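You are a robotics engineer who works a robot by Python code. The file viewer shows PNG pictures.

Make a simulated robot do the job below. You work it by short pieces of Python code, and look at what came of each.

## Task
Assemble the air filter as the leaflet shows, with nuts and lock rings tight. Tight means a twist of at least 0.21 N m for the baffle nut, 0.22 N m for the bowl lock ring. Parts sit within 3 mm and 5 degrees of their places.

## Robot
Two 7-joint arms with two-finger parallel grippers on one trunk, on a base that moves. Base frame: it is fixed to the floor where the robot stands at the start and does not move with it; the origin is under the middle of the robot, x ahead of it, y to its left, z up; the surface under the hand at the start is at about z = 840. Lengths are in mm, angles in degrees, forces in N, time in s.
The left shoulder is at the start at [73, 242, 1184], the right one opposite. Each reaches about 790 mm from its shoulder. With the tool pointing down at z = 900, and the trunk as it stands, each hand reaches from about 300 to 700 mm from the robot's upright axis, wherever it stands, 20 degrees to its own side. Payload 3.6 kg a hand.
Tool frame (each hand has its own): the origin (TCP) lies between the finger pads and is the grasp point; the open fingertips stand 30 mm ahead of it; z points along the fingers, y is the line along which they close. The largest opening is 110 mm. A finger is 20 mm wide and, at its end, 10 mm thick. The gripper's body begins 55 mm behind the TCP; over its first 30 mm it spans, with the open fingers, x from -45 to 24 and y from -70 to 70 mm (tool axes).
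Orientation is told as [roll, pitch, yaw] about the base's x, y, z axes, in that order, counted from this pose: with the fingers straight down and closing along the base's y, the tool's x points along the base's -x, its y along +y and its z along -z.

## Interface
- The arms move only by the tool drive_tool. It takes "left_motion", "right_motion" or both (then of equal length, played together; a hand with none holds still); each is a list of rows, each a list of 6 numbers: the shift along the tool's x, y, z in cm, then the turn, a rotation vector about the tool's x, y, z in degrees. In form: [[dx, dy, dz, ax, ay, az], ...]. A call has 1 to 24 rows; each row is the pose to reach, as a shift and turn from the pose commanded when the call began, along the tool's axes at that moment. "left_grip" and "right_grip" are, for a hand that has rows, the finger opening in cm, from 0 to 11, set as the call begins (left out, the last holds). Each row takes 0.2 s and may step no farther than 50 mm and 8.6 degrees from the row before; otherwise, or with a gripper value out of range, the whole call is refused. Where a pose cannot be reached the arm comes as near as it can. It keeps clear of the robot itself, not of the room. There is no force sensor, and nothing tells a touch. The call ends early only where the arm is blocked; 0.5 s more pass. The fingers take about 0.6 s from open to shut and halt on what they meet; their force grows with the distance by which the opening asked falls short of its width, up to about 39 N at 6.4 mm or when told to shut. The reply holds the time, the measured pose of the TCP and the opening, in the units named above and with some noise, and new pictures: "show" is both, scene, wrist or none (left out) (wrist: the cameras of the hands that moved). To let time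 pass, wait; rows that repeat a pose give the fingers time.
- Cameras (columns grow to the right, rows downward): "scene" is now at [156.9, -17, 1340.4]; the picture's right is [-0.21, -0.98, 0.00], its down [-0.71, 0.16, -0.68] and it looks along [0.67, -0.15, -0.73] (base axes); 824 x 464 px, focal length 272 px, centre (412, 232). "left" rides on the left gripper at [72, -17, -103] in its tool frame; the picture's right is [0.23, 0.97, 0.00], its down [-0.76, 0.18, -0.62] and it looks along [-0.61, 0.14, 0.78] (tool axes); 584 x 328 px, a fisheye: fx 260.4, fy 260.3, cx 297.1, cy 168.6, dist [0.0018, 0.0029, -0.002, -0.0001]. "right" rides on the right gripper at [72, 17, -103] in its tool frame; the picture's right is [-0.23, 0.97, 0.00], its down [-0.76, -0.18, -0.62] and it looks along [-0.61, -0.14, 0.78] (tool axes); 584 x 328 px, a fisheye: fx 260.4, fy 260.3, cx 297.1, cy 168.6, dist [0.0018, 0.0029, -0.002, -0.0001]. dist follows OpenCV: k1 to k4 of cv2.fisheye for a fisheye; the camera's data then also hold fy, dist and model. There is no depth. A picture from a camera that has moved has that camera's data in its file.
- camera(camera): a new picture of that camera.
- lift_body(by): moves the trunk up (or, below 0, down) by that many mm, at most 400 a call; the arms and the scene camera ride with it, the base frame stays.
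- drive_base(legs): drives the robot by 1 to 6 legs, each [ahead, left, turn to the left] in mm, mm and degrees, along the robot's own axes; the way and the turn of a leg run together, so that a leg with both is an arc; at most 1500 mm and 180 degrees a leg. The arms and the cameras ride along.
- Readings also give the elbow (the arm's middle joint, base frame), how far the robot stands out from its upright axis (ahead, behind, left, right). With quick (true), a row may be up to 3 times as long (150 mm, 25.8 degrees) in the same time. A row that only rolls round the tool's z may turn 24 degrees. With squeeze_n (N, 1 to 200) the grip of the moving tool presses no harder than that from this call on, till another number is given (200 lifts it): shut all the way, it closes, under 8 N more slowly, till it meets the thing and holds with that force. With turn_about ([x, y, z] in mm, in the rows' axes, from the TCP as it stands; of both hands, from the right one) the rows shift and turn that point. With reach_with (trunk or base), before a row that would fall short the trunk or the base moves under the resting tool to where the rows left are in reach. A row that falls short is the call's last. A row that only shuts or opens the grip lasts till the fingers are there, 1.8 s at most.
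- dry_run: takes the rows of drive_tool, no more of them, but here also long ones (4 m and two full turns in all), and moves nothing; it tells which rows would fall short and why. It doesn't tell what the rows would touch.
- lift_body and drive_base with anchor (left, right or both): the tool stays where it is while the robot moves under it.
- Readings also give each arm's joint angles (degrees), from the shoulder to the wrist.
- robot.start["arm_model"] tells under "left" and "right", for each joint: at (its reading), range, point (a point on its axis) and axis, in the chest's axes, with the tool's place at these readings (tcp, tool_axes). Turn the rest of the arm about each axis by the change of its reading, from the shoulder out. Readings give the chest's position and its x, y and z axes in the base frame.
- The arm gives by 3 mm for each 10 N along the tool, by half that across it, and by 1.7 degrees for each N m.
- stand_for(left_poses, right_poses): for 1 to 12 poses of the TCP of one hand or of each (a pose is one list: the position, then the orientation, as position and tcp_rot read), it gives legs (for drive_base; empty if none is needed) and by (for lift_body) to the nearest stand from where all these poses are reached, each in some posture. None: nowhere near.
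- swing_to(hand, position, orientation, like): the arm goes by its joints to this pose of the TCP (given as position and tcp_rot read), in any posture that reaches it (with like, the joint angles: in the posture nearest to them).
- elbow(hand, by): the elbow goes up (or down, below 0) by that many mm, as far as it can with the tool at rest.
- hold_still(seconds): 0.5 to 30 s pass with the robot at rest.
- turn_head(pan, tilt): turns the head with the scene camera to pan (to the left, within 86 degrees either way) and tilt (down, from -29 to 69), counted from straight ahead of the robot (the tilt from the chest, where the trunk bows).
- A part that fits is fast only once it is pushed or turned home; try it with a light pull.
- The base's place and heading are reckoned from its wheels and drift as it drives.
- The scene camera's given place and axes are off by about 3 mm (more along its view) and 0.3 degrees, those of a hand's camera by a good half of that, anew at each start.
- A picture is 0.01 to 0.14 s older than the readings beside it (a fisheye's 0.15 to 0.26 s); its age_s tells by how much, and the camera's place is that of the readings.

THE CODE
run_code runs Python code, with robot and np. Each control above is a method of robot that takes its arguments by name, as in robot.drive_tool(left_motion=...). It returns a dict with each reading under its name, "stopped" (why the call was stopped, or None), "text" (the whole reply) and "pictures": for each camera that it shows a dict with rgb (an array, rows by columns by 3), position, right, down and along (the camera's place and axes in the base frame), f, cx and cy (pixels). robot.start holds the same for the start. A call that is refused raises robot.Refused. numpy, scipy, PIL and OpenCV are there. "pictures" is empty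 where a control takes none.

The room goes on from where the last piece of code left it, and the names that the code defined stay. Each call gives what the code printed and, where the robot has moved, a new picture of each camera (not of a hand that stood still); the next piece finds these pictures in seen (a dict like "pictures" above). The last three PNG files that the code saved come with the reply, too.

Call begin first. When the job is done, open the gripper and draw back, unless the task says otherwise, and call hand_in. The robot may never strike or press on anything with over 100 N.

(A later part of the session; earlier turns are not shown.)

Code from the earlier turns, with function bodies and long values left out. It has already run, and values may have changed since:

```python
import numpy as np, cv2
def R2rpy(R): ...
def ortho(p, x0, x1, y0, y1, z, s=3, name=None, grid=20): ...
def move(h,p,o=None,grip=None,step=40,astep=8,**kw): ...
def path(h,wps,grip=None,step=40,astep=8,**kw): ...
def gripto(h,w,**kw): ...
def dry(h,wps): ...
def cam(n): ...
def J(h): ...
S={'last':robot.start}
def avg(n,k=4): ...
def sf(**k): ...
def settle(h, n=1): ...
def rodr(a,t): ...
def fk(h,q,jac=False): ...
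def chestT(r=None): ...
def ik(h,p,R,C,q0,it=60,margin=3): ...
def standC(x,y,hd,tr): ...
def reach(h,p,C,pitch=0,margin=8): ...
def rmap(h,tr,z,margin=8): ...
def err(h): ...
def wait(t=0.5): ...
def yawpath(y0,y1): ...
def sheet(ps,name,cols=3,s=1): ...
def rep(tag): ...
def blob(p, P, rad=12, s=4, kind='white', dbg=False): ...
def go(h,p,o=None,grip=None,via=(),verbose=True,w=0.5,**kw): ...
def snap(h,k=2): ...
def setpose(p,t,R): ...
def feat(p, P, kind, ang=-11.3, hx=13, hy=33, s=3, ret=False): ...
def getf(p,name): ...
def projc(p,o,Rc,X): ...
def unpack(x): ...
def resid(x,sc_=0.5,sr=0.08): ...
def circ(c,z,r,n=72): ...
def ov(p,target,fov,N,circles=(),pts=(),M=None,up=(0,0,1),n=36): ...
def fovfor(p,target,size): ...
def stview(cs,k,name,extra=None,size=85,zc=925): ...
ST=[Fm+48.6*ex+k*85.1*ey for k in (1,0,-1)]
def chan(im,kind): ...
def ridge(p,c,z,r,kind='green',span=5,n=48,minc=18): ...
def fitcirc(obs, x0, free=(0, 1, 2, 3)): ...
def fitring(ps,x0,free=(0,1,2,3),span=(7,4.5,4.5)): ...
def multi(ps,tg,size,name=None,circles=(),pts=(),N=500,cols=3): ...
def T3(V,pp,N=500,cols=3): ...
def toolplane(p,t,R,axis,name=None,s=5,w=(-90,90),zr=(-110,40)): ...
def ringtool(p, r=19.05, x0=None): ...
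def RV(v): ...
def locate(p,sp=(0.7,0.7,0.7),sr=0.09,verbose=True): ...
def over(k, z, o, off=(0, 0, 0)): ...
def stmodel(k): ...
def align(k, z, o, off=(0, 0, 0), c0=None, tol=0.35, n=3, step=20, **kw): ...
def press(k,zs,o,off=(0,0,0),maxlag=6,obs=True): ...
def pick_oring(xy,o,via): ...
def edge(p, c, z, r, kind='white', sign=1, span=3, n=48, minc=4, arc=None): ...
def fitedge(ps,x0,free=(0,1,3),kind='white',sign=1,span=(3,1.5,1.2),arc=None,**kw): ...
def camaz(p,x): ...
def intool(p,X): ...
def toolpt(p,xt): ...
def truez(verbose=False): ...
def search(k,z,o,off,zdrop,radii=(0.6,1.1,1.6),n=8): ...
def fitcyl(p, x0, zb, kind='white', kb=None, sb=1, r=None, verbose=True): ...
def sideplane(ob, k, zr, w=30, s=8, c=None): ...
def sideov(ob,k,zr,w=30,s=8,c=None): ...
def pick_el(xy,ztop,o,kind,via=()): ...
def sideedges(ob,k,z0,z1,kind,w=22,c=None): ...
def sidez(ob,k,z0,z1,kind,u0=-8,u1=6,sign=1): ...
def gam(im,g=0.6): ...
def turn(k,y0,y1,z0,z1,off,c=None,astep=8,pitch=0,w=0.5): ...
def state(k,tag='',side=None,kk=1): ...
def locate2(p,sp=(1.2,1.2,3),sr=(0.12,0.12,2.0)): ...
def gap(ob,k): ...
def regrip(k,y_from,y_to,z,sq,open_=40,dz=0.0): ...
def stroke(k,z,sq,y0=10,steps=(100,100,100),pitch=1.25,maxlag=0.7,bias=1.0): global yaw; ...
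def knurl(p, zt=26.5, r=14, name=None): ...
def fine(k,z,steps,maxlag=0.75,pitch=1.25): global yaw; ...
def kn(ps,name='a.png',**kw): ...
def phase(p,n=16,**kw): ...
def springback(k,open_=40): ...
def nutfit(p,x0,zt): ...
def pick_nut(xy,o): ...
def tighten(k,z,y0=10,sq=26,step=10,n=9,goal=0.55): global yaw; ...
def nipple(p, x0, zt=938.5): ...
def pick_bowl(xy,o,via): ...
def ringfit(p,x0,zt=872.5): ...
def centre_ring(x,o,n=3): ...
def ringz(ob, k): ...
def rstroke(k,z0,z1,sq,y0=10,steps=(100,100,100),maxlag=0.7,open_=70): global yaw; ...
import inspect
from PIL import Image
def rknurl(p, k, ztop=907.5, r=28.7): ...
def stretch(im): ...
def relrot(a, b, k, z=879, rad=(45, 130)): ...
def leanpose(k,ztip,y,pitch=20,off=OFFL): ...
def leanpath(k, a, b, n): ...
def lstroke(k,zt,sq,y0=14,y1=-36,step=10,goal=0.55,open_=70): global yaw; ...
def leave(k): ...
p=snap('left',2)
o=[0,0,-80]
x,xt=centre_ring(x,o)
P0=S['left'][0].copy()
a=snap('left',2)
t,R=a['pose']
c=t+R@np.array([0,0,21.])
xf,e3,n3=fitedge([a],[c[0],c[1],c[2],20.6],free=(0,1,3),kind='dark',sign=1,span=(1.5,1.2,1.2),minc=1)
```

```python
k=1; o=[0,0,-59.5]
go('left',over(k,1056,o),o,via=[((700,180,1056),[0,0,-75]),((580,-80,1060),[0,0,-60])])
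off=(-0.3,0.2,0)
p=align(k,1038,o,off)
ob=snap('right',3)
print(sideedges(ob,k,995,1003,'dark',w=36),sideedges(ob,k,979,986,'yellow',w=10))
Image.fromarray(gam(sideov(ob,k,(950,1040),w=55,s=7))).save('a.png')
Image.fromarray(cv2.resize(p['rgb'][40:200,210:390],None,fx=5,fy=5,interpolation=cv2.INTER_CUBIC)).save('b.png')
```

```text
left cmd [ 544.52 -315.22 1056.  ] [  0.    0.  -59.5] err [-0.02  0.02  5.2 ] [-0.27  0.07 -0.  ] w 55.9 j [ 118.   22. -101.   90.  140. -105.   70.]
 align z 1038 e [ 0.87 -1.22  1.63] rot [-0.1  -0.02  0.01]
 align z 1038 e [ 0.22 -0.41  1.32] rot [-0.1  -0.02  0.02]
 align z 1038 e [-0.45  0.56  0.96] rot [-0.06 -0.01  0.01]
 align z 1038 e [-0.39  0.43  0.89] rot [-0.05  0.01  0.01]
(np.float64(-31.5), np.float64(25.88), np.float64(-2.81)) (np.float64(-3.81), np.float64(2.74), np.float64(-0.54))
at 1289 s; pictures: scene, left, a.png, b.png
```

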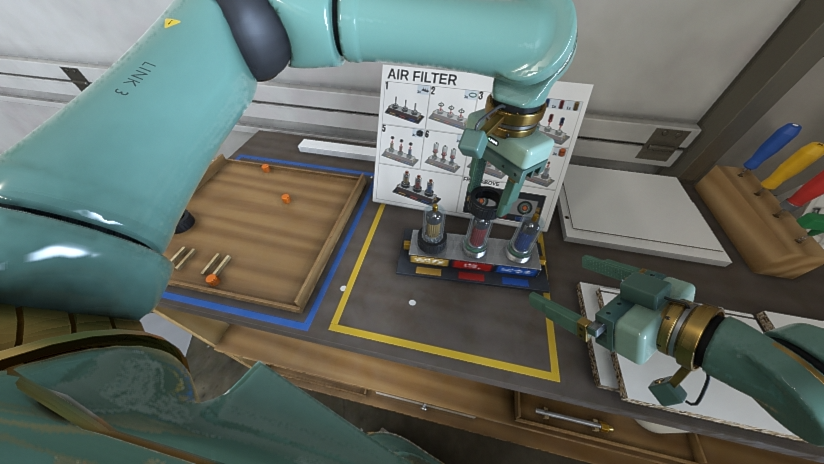

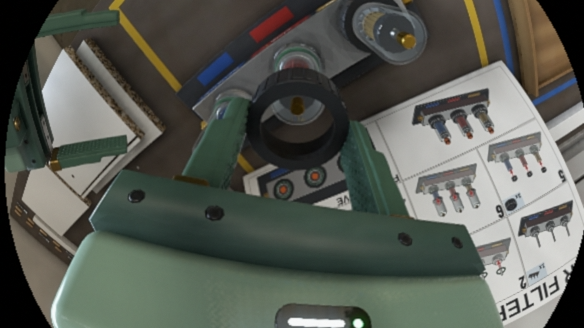

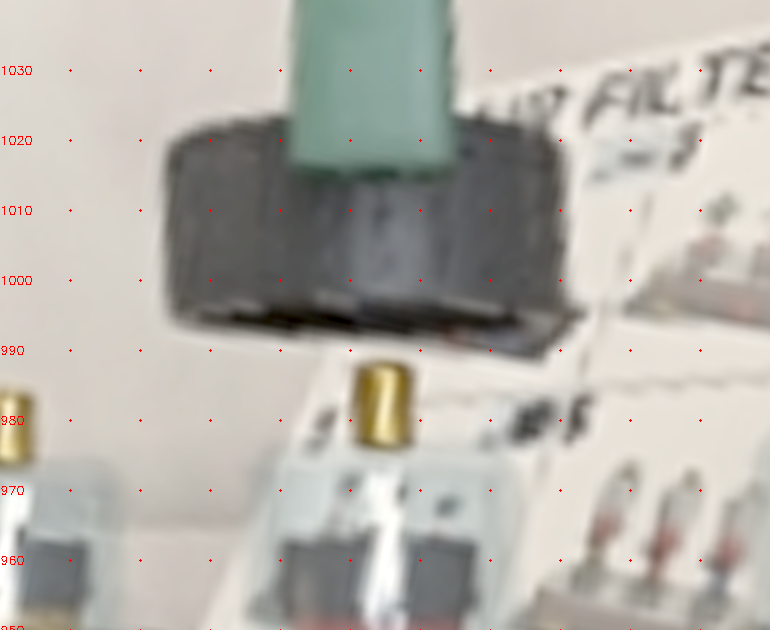

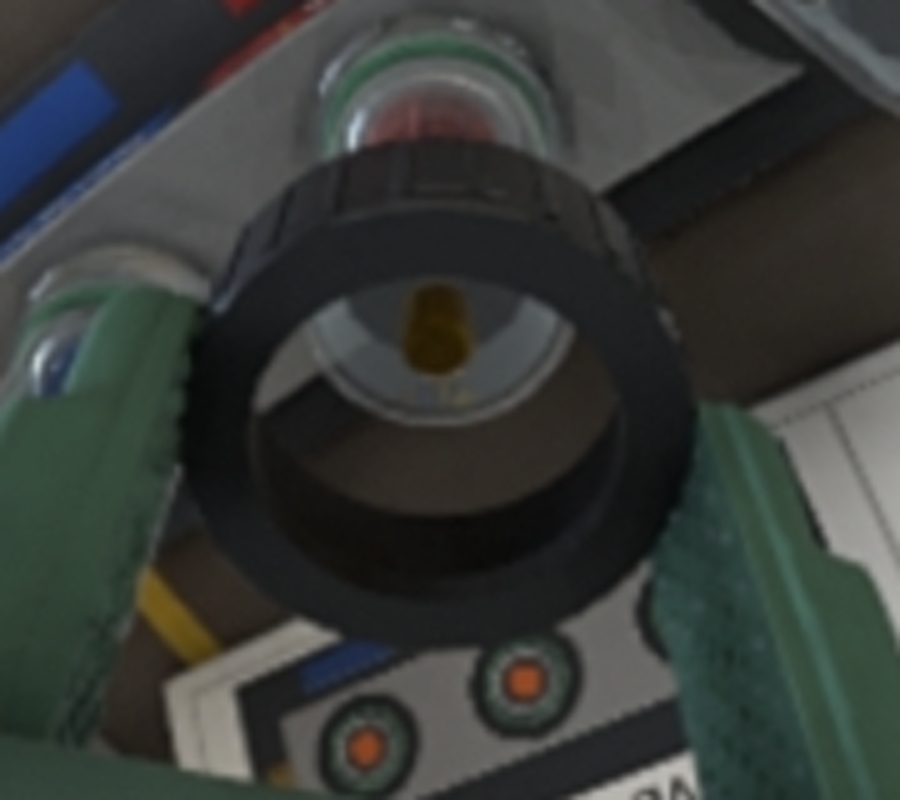

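```python
off=(1.0,0.2,0)
c=S['c'].copy()
go('left',over(k,1020,o,off)+c,o,step=4,verbose=False)
p=snap('left',2); locate(p); ob=snap('right',3)
print(sideedges(ob,k,980,992,'dark',w=36),sideedges(ob,k,952,961,'dark',w=20))
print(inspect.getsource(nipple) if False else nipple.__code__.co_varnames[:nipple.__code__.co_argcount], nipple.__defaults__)
n_=nipple(p,ST[k][:2],989.3); print(n_)
Image.fromarray(gam(sideov(ob,k,(930,1020),w=55,s=7))).save('a.png')
Image.fromarray(gam(cv2.resize(p['rgb'][40:200,210:390],None,fx=5,fy=5,interpolation=cv2.INTER_CUBIC))).save('b.png')
```

```text
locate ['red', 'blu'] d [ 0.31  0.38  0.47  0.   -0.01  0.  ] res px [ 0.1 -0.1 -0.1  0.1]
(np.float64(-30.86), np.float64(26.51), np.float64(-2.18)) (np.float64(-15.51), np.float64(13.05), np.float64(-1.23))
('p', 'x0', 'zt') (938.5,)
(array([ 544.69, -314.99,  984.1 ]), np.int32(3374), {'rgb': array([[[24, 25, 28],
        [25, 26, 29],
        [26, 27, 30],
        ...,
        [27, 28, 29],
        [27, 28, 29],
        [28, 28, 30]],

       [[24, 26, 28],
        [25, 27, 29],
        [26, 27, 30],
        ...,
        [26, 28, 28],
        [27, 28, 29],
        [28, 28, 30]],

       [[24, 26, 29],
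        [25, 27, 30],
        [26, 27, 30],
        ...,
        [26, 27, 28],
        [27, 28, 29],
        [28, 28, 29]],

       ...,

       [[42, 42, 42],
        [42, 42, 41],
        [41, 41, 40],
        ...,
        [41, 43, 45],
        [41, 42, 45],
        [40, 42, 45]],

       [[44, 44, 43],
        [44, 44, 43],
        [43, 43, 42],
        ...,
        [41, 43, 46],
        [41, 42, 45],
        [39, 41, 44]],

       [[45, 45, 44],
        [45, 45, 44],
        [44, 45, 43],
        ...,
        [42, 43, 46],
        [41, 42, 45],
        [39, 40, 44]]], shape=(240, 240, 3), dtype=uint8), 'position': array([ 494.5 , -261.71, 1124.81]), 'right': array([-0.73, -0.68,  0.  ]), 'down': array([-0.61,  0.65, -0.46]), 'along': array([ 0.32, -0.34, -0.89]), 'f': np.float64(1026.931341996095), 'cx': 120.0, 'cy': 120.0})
at 1290 s; pictures: scene, left, a.png, b.png
```

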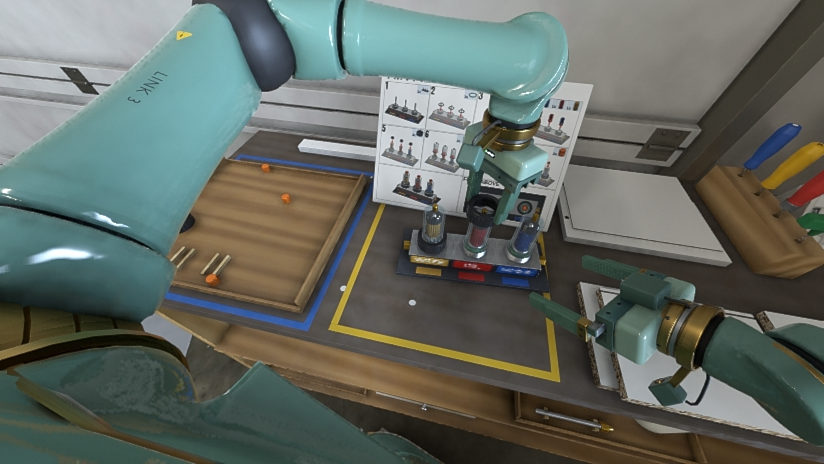

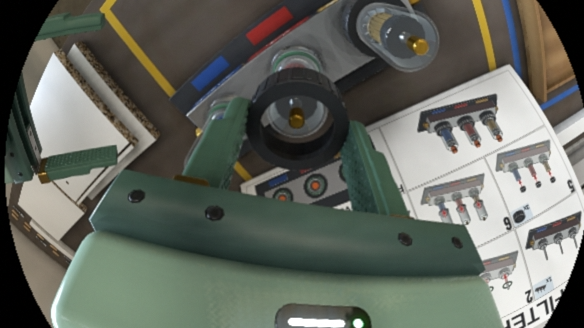

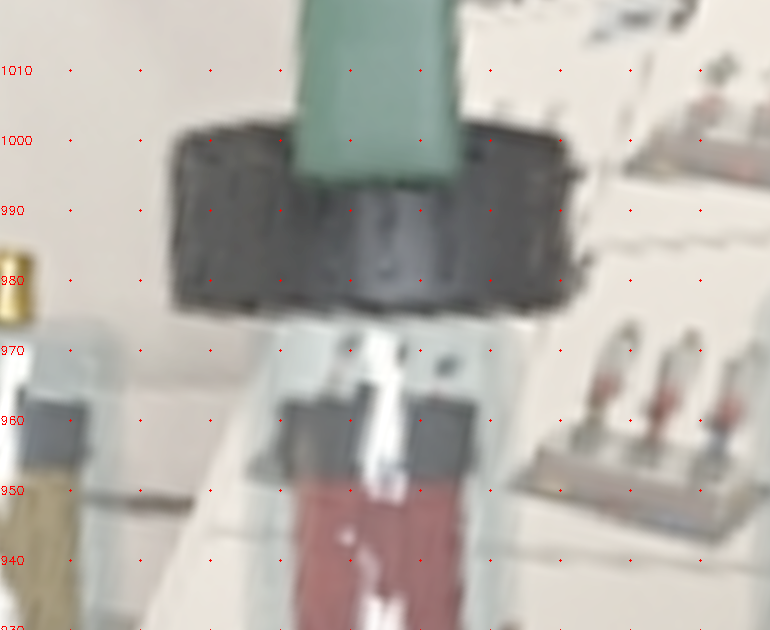

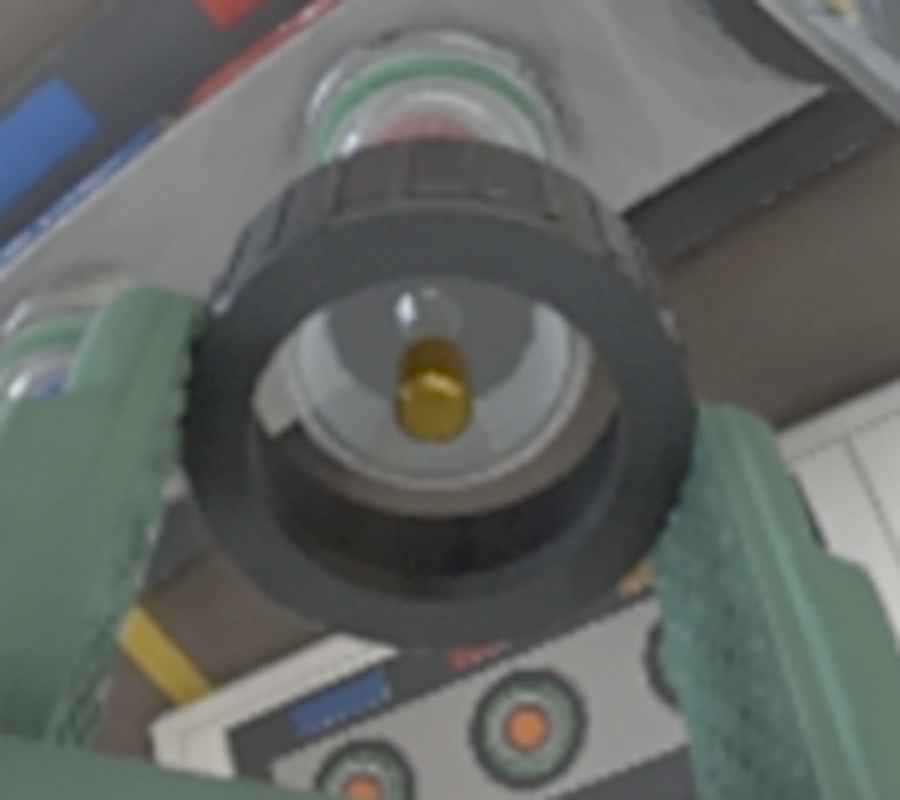

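```python
off=(2.0,0.2,0)
go('left',over(k,1010,o,off)+c,o,step=3,verbose=False)
p=snap('left',2); locate(p); ob=snap('right',3)
print(sideedges(ob,k,970,985,'dark',w=36),sideedges(ob,k,930,948,'red',w=20))
Image.fromarray(gam(sideov(ob,k,(920,1010),w=55,s=7))).save('a.png')
Image.fromarray(gam(cv2.resize(p['rgb'][40:200,210:390],None,fx=5,fy=5,interpolation=cv2.INTER_CUBIC))).save('b.png')
```

```text
locate ['red', 'blu'] d [ 0.43 -0.04  0.56 -0.02 -0.01  0.  ] res px [ 0.1 -0.  -0.1  0.1]
(np.float64(-29.49), np.float64(28.48), np.float64(-0.51)) (np.float64(-12.88), np.float64(11.01), np.float64(-0.94))
at 1292 s; pictures: scene, left, a.png, b.png
```

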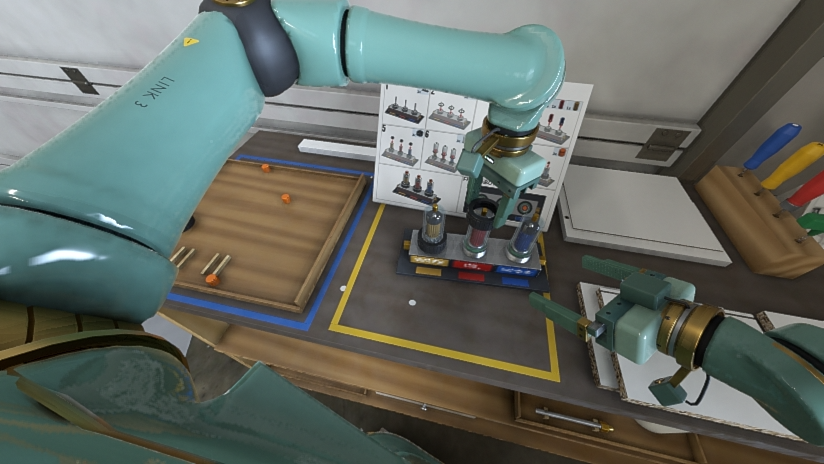

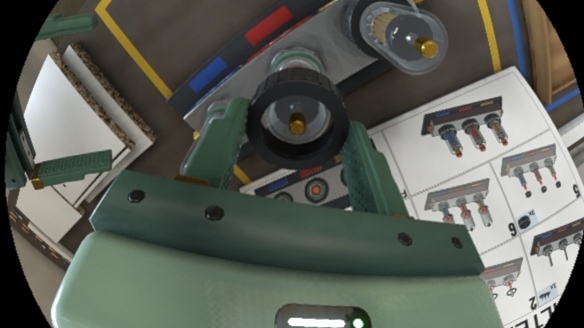

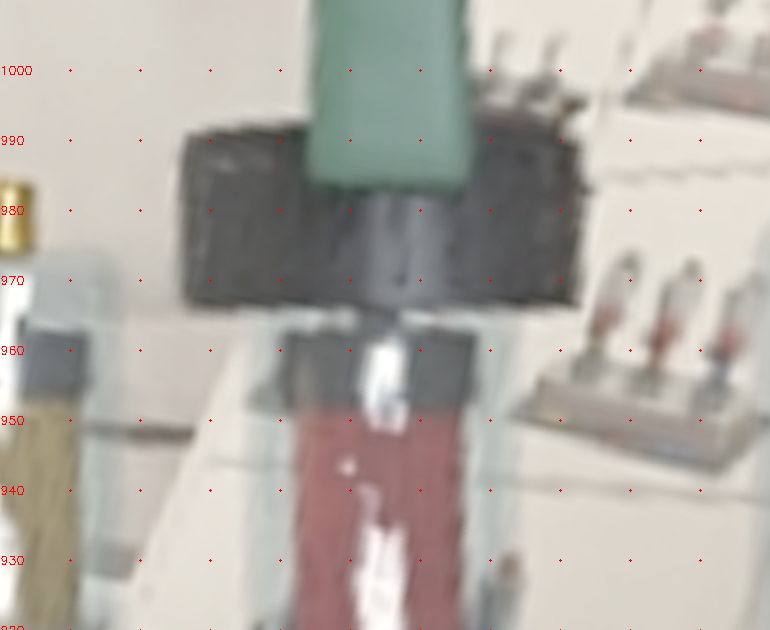

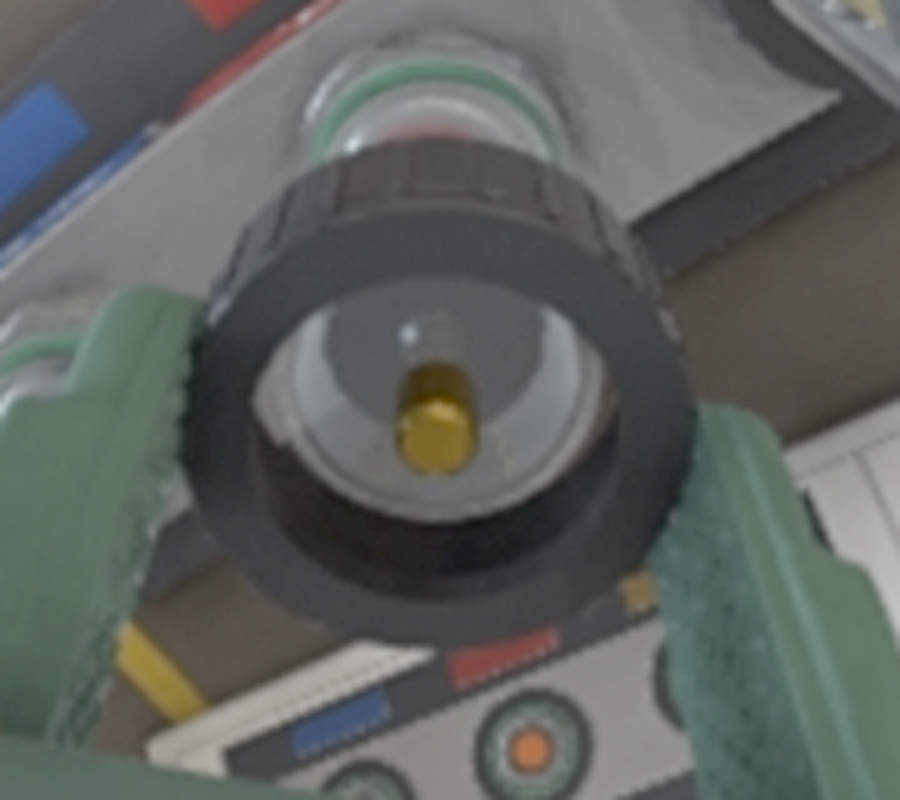

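```python
off=(1.8,0.2,0)
L,Rr=press(k,[1002,996,985,965,950,943,939,936],o,off,maxlag=3)
sheet([gam(sideov(q,k,(868,1000),w=50,s=3.5)) for q in Rr],'a.png',4)
```

```text
z 1002 true z 1003.3 read z 1002.0 e [0.28 1.06 1.25] rot [ 0.   -0.03  0.01] w 56.1
 z 996 true z 997.1 read z 997.5 e [-0.42  0.27  1.12] rot [-0.02 -0.    0.  ] w 56.1
 z 985 true z 985.5 read z 985.7 e [-0.56  0.51  0.47] rot [-0.01  0.    0.01] w 56.1
 z 965 true z 965.2 read z 965.3 e [-0.34  1.4   0.23] rot [ 0.01 -0.    0.  ] w 56.1
 z 950 true z 950.4 read z 949.6 e [-0.07  0.64  0.37] rot [-0.01 -0.01  0.03] w 56.1
 z 943 true z 943.7 read z 944.1 e [-0.49  0.65  0.71] rot [-0.01  0.    0.02] w 56.1
 z 939 true z 939.5 read z 939.2 e [0.21 0.11 0.47] rot [-0.01 -0.02  0.03] w 56.1
 z 936 true z 936.5 read z 937.7 e [-0.04  0.47  0.47] rot [-0.01 -0.01  0.03] w 56.1
at 1305 s; pictures: scene, left, a.png
```

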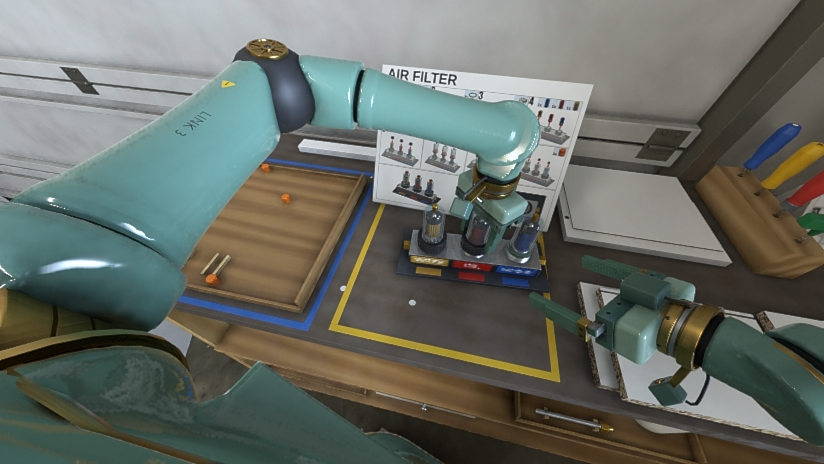

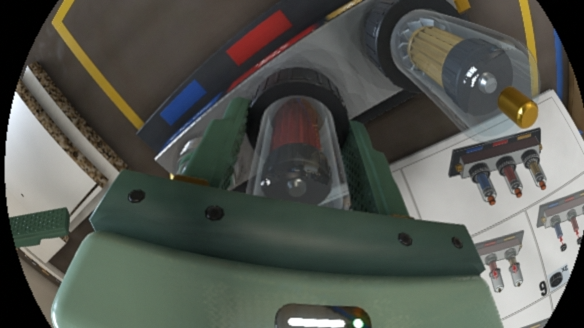

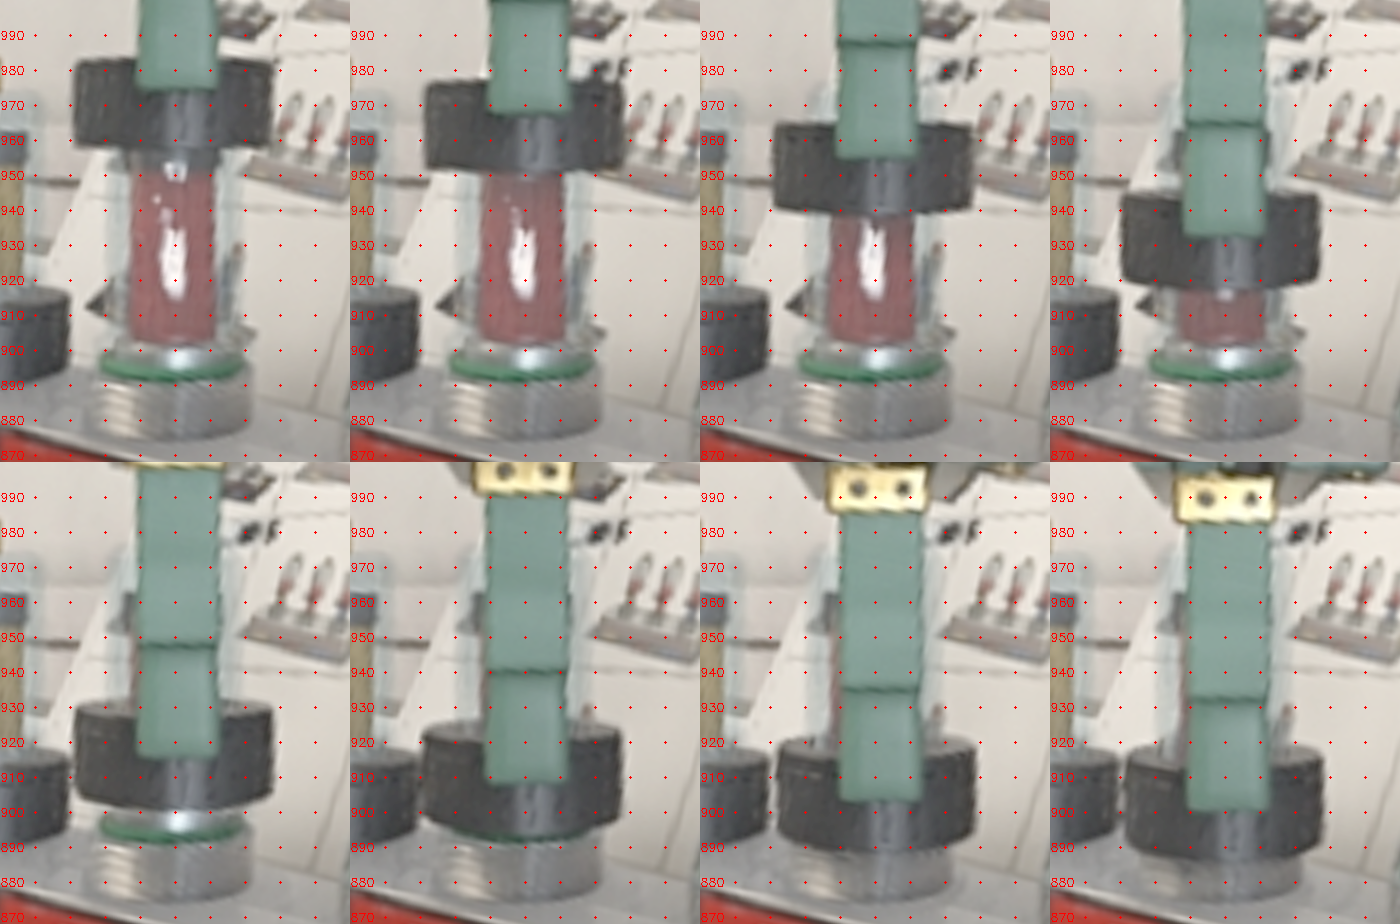

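```python
L,Rr=press(k,[934.6],o,off,maxlag=3)
gripto('left',68,verbose=False); wait(0.6)
ob=snap('right',3); ims=[gam(sideov(ob,k,(868,940),w=50,s=6))]
yaw=-59.5
go('left',over(k,938,[0,0,yaw]),[0,0,yaw],step=3,verbose=False)
out=rstroke(k,937.5,934.6,12,open_=68)
ims+=[gam(sideov(q,k,(868,940),w=50,s=6)) for p,q in out]
sheet(ims,'a.png',2)
sheet([cv2.resize(stretch(rknurl(p,k,912.5)),None,fx=2,fy=1.5) for p,q in out],'b.png',1)
print(yaw,S['stop'])
```

```text
z 934.6 true z 934.9 read z 936.0 e [-0.31  0.81  0.3 ] rot [-0.   -0.    0.03] w 56.1
gripped yaw 10.0 cmdz 937.5 nf 3 vis [-0.19  0.21  0.5 ] rot [ 0.05  0.07 -0.32] | read [ 0.48 -0.18  1.9 ] lag -0.30 w 56.2 j7 130.9
 yaw -90.0 cmdz 935.9 nf 1 vis [-0.44 -0.1   0.64] rot [-0.    0.01  0.42] | read [-1.82 -1.98  0.14] lag -0.40 w 56.0 j7 39.2
 yaw 170.0 cmdz 935.2 nf 1 vis [-0.19  0.25  2.  ] rot [0.01 0.01 0.02] | read [-1.12  0.42  1.67] lag -0.20 w 55.8 j7 -54.3
 yaw 70.0 cmdz 934.6 nf 1 vis [-0.35  0.25  1.1 ] rot [ 0.    0.01 -0.42] | read [-0.72 -0.58  0.8 ] lag -0.40 w 55.1 j7 -147.6
-290 False
at 1325 s; pictures: scene, left, a.png, b.png
```

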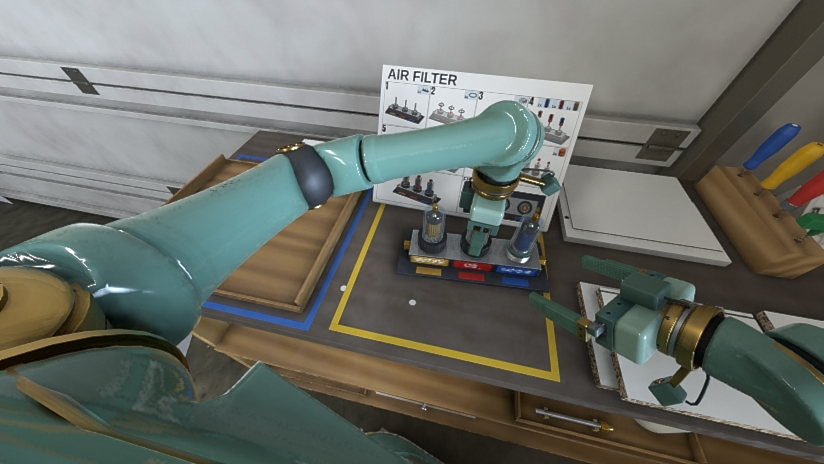

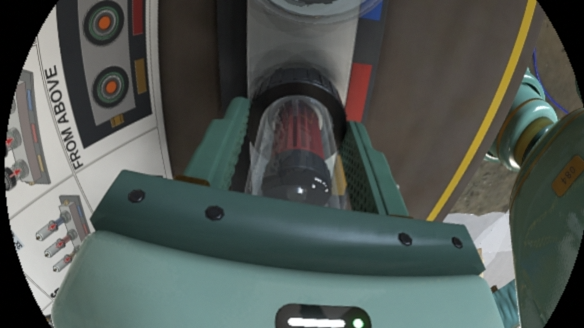

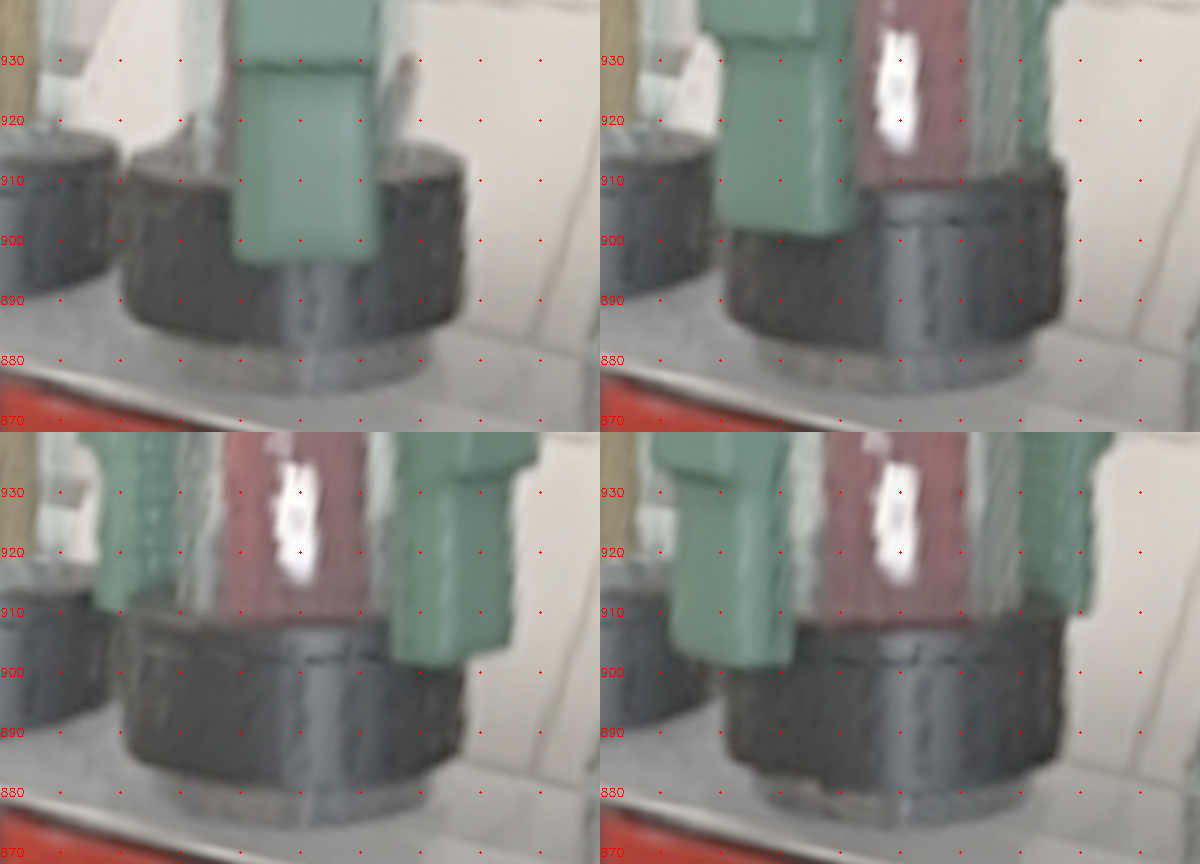

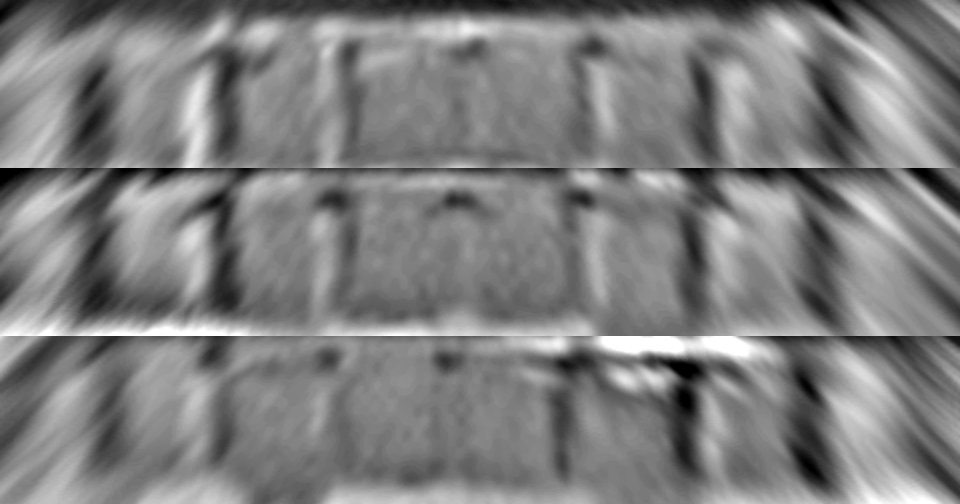

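```python
ims=[];kn_=[]
for z0,z1,zt in [(936.0,934.4,911),(935.0,934.2,909.5)]:
    gripto('left',68,verbose=False); wait(0.5)
    go('left',over(k,937,[0,0,yaw]),[0,0,yaw],step=3,verbose=False)
    out=rstroke(k,z0,z1,12,open_=68,maxlag=0.55)
    ims+=[gam(sideov(q,k,(868,925),w=45,s=6)) for p,q in out]
    kn_+=[cv2.resize(stretch(rknurl(p,k,zt)),None,fx=2,fy=1.2) for p,q in out]
    if S['stop'] or yaw!=-290: break
sheet(ims,'a.png',3); sheet(kn_,'b.png',1)
print(yaw,S['stop'])
```

```text
gripped yaw 10.0 cmdz 936.0 nf 3 vis [0.53 0.26 0.19] rot [ 0.04  0.04 -0.13] | read [ 1.18 -0.28  0.5 ] lag -0.00 w 55.4 j7 131.0
 yaw -90.0 cmdz 935.1 nf 1 vis [-0.45 -0.09  0.63] rot [-0.    0.01  0.4 ] | read [-0.62 -0.48  1.61] lag -0.50 w 55.4 j7 38.8
 yaw 170.0 cmdz 934.7 nf 1 vis [-0.23  0.28  2.36] rot [0.01 0.01 0.19] | read [-1.02  0.42  1.05] lag -0.20 w 55.4 j7 -54.6
 yaw 70.0 cmdz 934.4 nf 1 vis [0.01 0.46 1.21] rot [ 0.01  0.   -1.07] | read [-0.12  0.32  1.2 ] lag -0.50 w 55.4 j7 -148.1
gripped yaw 10.0 cmdz 935.0 nf 3 vis [-0.37  0.02 -0.62] rot [ 0.04  0.06 -0.02] | read [-0.42 -0.58  0.6 ] lag 0.00 w 55.2 j7 130.2
 yaw -90.0 cmdz 934.5 nf 1 vis [-0.57  0.22  0.12] rot [ 0.    0.01 -0.27] | read [-0.72 -1.18  0.55] lag -0.30 w 55.2 j7 38.5
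 yaw 170.0 cmdz 934.4 nf 1 vis [-0.13  0.17  1.37] rot [0.01 0.01 0.03] | read [-1.42 -0.08  0.13] lag -0.10 w 55.2 j7 -54.9
 yaw 70.0 cmdz 934.2 nf 0 vis [0. 0. 0.] rot [0. 0. 0.] | read [-1.12  0.02 -0.1 ] lag -0.10 w 55.2 j7 -148.4
-290 False
at 1374 s; pictures: scene, a.png, b.png
```

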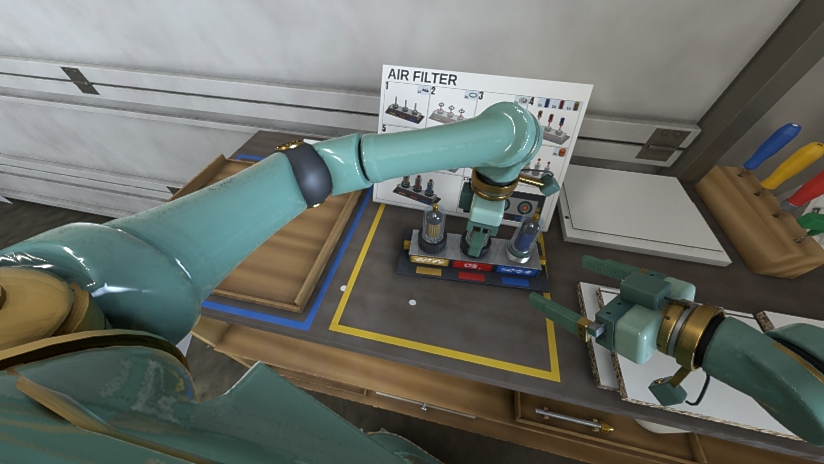

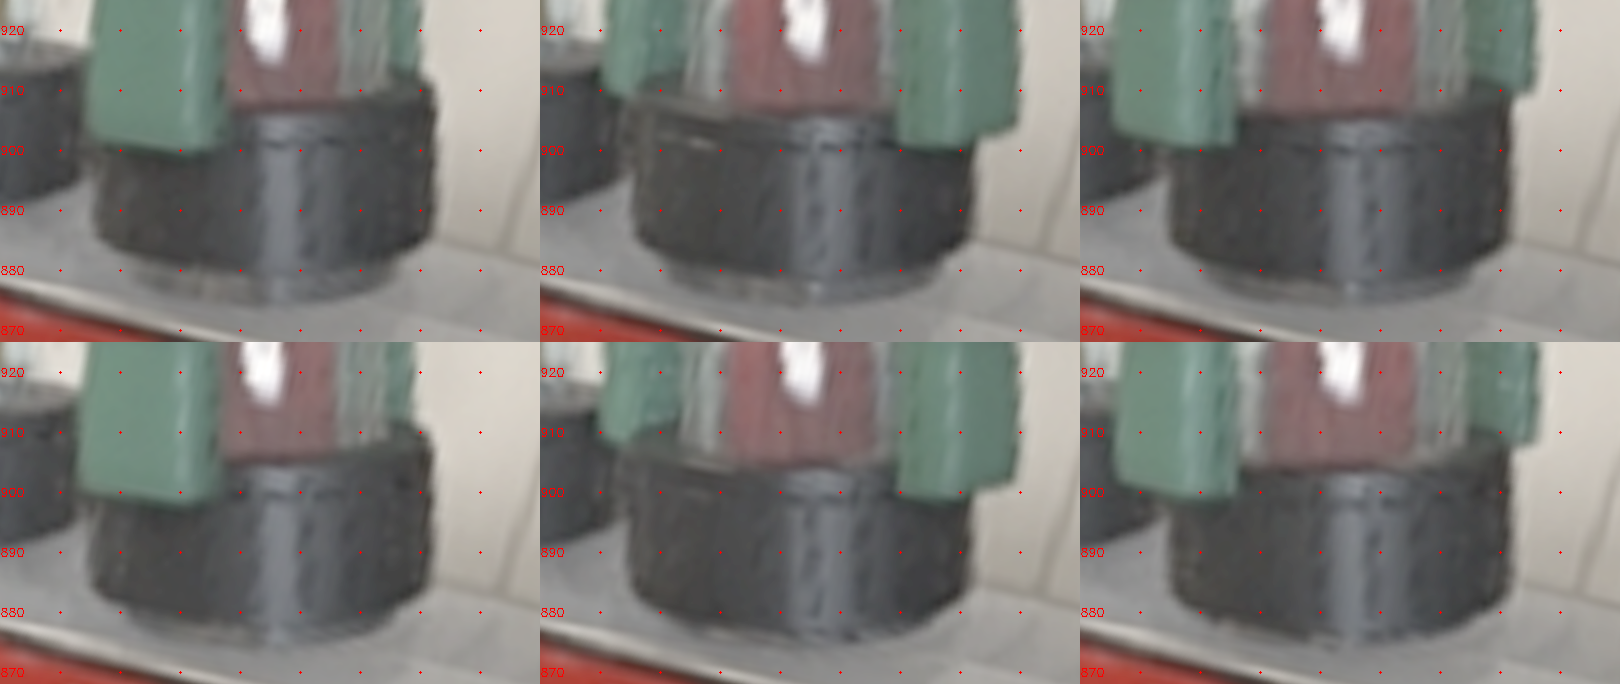

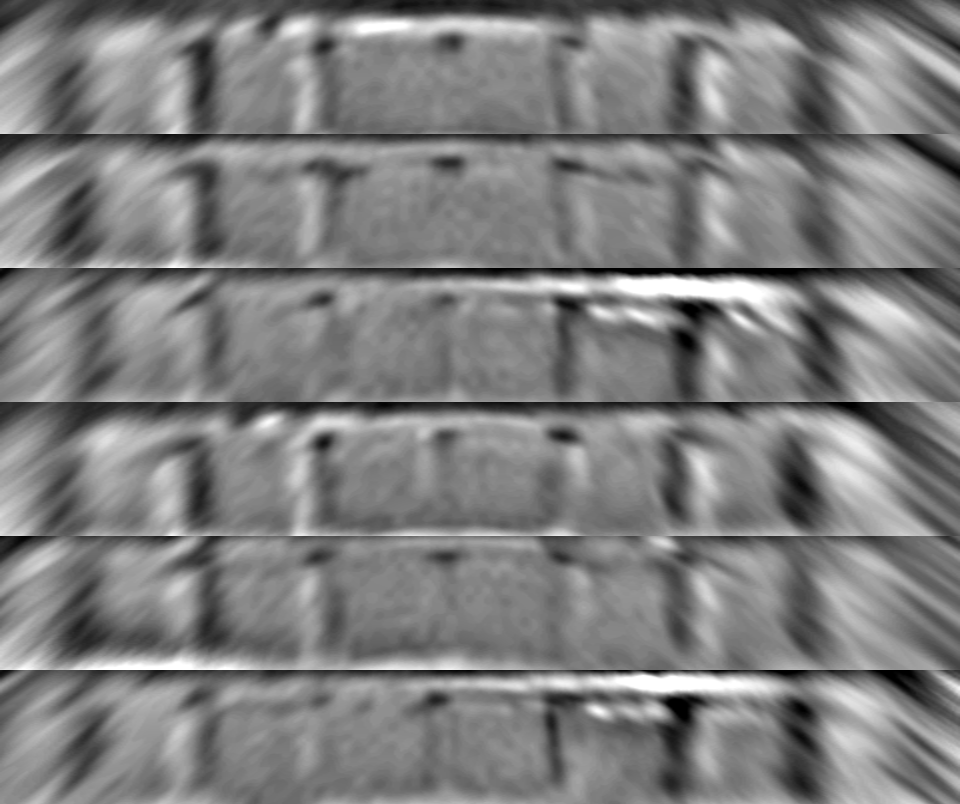

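```python
gripto('left',68,verbose=False); wait(0.5)
go('left',over(k,937,[0,0,yaw]),[0,0,yaw],step=3,verbose=False)
out=rstroke(k,934.3,934.0,12,open_=68,maxlag=0.55,steps=(50,50,25,25,25,25,25))
sheet([cv2.resize(stretch(rknurl(p,k,908)),None,fx=2,fy=1.2) for p,q in out],'b.png',1)
sheet([gam(sideov(q,k,(868,925),w=45,s=5)) for p,q in out],'a.png',3)
print(yaw,S['stop'])
```

```text
gripped yaw 10.0 cmdz 934.3 nf 3 vis [-0.58  0.09 -0.56] rot [ 0.02  0.02 -0.05] | read [-0.62  0.32 -1.  ] lag 0.10 w 55.4 j7 130.1
 yaw -40.0 cmdz 934.2 nf 2 vis [-0.55  0.36 -0.56] rot [0.   0.01 0.08] | read [-0.32  1.02  0.35] lag 0.20 w 55.4 j7 85.0
 yaw -90.0 cmdz 934.1 nf 1 vis [-0.36  0.25 -0.14] rot [ 0.    0.01 -0.41] | read [-0.22  1.12  0.09] lag -0.20 w 55.4 j7 38.5
 yaw -115.0 cmdz 934.1 nf 0 vis [0. 0. 0.] rot [0. 0. 0.] | read [-0.12  0.92  0.01] lag -0.00 w 55.4 j7 15.4
 yaw -140.0 cmdz 934.1 nf 1 vis [0.02 0.04 0.02] rot [ 0.   -0.   -0.29] | read [-0.12  0.92 -0.06] lag -0.20 w 55.4 j7 -8.2
 yaw -165.0 cmdz 934.0 nf 1 vis [ 0.05 -0.12 -0.59] rot [-0.   -0.    0.26] | read [-1.92 -0.08 -1.14] lag 0.30 w 55.4 j7 -31.0
 yaw 170.0 cmdz 934.0 nf 1 vis [ 0.07 -0.12 -0.84] rot [-0.   -0.    0.08] | read [-1.82 -0.08 -1.12] lag 0.20 w 55.4 j7 -54.8
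 yaw 145.0 cmdz 934.0 nf 0 vis [0. 0. 0.] rot [0. 0. 0.] | read [ 0.78 -0.88  0.5 ] lag 0.10 w 55.8 j7 -78.3
-215 False
at 1402 s; pictures: scene, left, b.png, a.png
```

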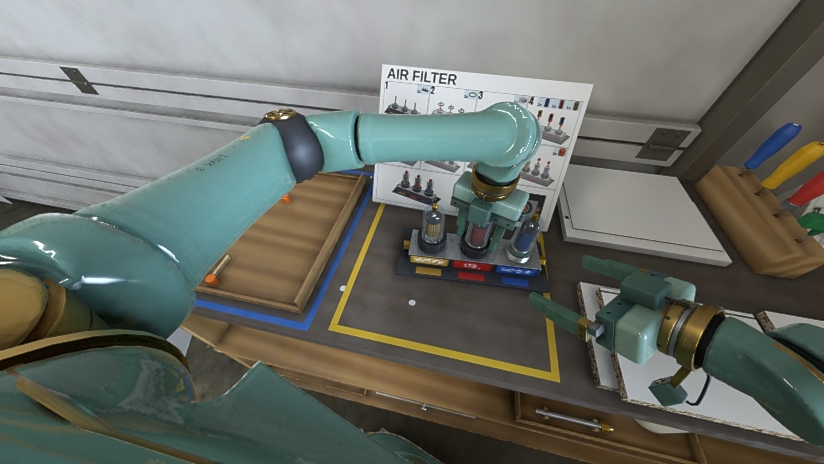

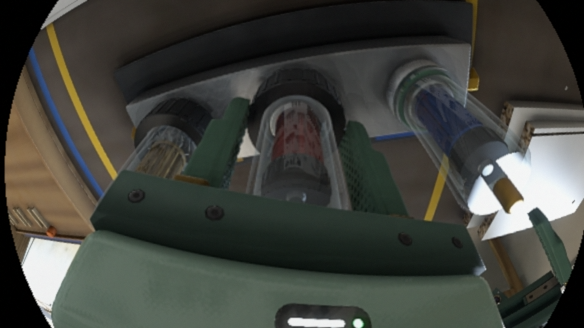

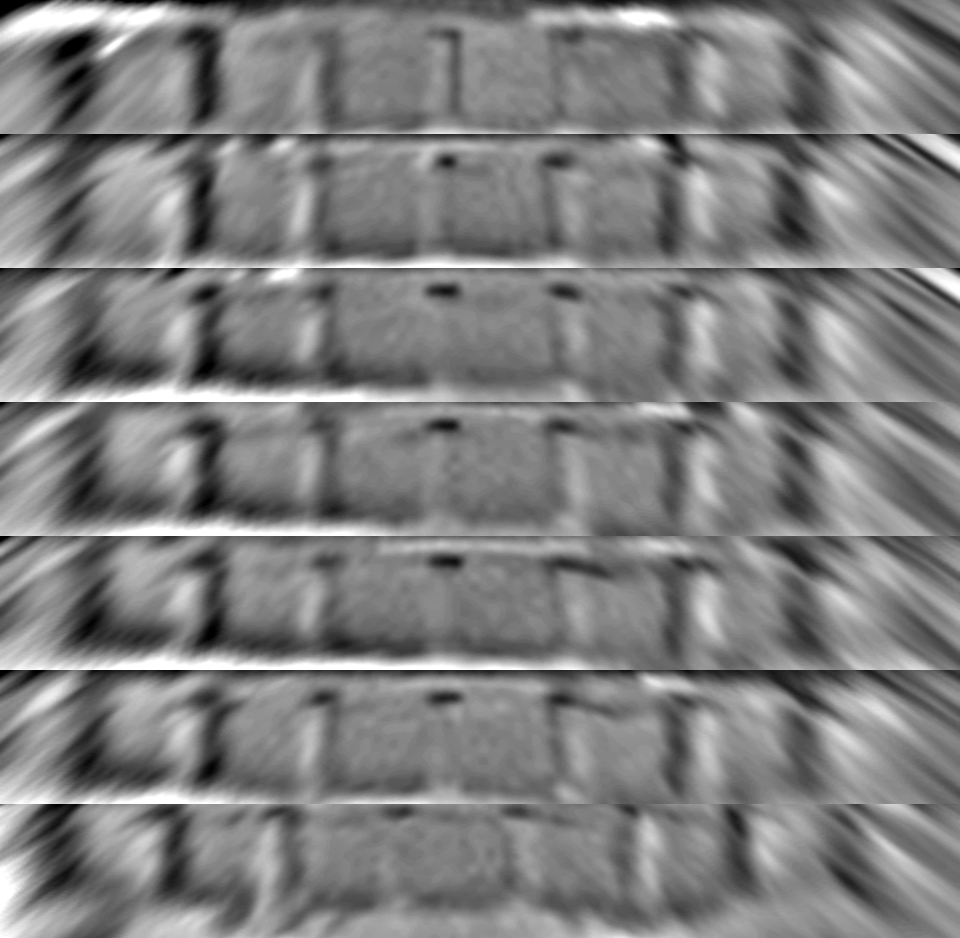

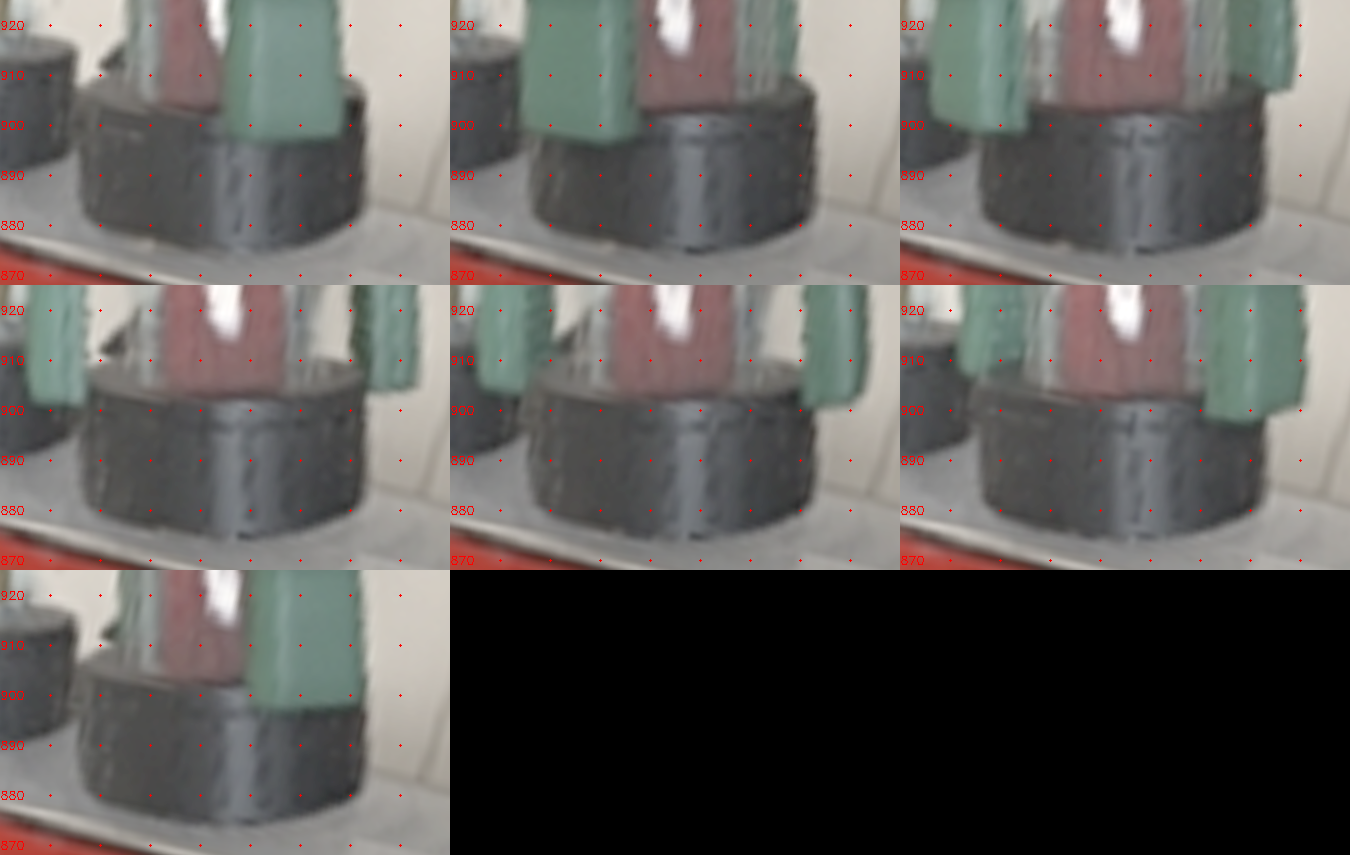

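```python
def tolean(k):
    global yaw
    gripto('left',68,verbose=False); wait(0.5)
    go('left',over(k,938,[0,0,yaw]),[0,0,yaw],step=3,verbose=False)
    turn(k,yaw,14,938,938,(0,0,0),c=np.zeros(3),astep=8.4,w=0.3); yaw=14
    if S['stop']: return
    S['cl']=np.zeros(3)
    leanpath(k,(908,14,0,0),(905,14,20,3),6)
    if S['stop']: return
    state(k,'lean hi',kk=1)
    leanpath(k,(905,14,20,3),(897.5,14,20,3),4)
    return state(k,'lean',kk=2)
p=tolean(k); ob=snap('right',2); print(S['stop'])
Image.fromarray(sideov(ob,k,(865,1030),w=80,s=5)).save('a.png')
```

```text
Traceback (most recent call last):
  File "code136", line 13, in <module>
    p=tolean(k); ob=snap('right',2); print(S['stop'])
  File "code136", line 5, in tolean
    turn(k,yaw,14,938,938,(0,0,0),c=np.zeros(3),astep=8.4,w=0.3); yaw=14
    ~~~~^^^^^^^^^^^^^^^^^^^^^^^^^^^^^^^^^^^^^^^^^^^^^^^^^^^^^^^^
  File "code75", line 6, in turn
    if w: wait(w)
          ~~~~^^^
Refused: 0.3 is not a number from 0.5 to 30
at 1411 s; pictures: scene, left
```

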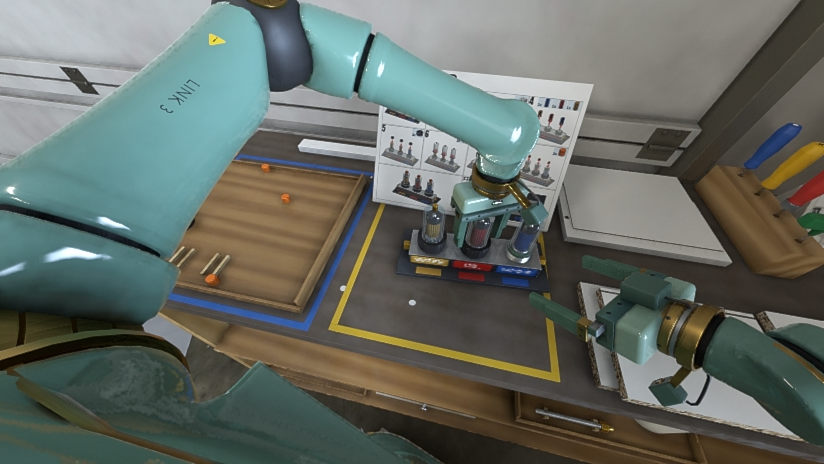

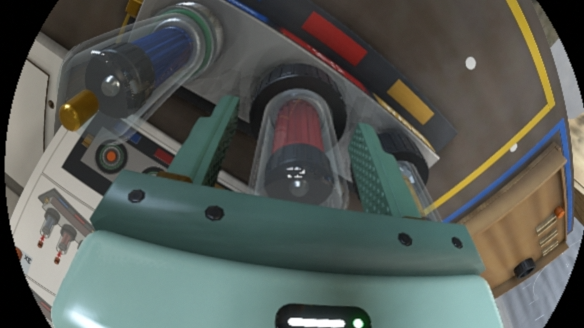

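```python
yaw=14; print(R2rpy(S['left'][1]),S['left'][0])
_wait=wait
def wait(t): return _wait(max(t,0.5))
def tolean(k):
    global yaw
    if yaw!=14:
        gripto('left',68,verbose=False); wait(0.5)
        go('left',over(k,938,[0,0,yaw]),[0,0,yaw],step=3,verbose=False)
        turn(k,yaw,14,938,938,(0,0,0),c=np.zeros(3),astep=8.4,w=0.5); yaw=14
    if S['stop']: return
    S['cl']=np.zeros(3)
    leanpath(k,(908,14,0,0),(905,14,20,3),6)
    if S['stop']: return
    state(k,'lean hi',kk=1)
    leanpath(k,(905,14,20,3),(897.5,14,20,3),4)
    return state(k,'lean',kk=2)
p=tolean(k); ob=snap('right',2); print(S['stop'])
Image.fromarray(sideov(ob,k,(865,1030),w=80,s=5)).save('a.png')
```

```text
[ 0.  0. 14.] [ 544.52 -315.22  938.  ]
lean hi yaw 14.0 cmdz 932.2 nf 3 vis [ 0.19 -0.13 -1.18] rot [ 0.   -0.03 -0.01] | read [-0.21 -0.34  0.94] lag -0.10 w 68.0 j7 115.9
lean yaw 14.0 cmdz 924.7 nf 3 vis [ 0.04 -0.71 -0.85] rot [-0.   -0.03 -0.02] | read [-0.11 -1.44  0.84] lag -0.10 w 68.0 j7 115.5
False
at 1415 s; pictures: scene, left, a.png
```

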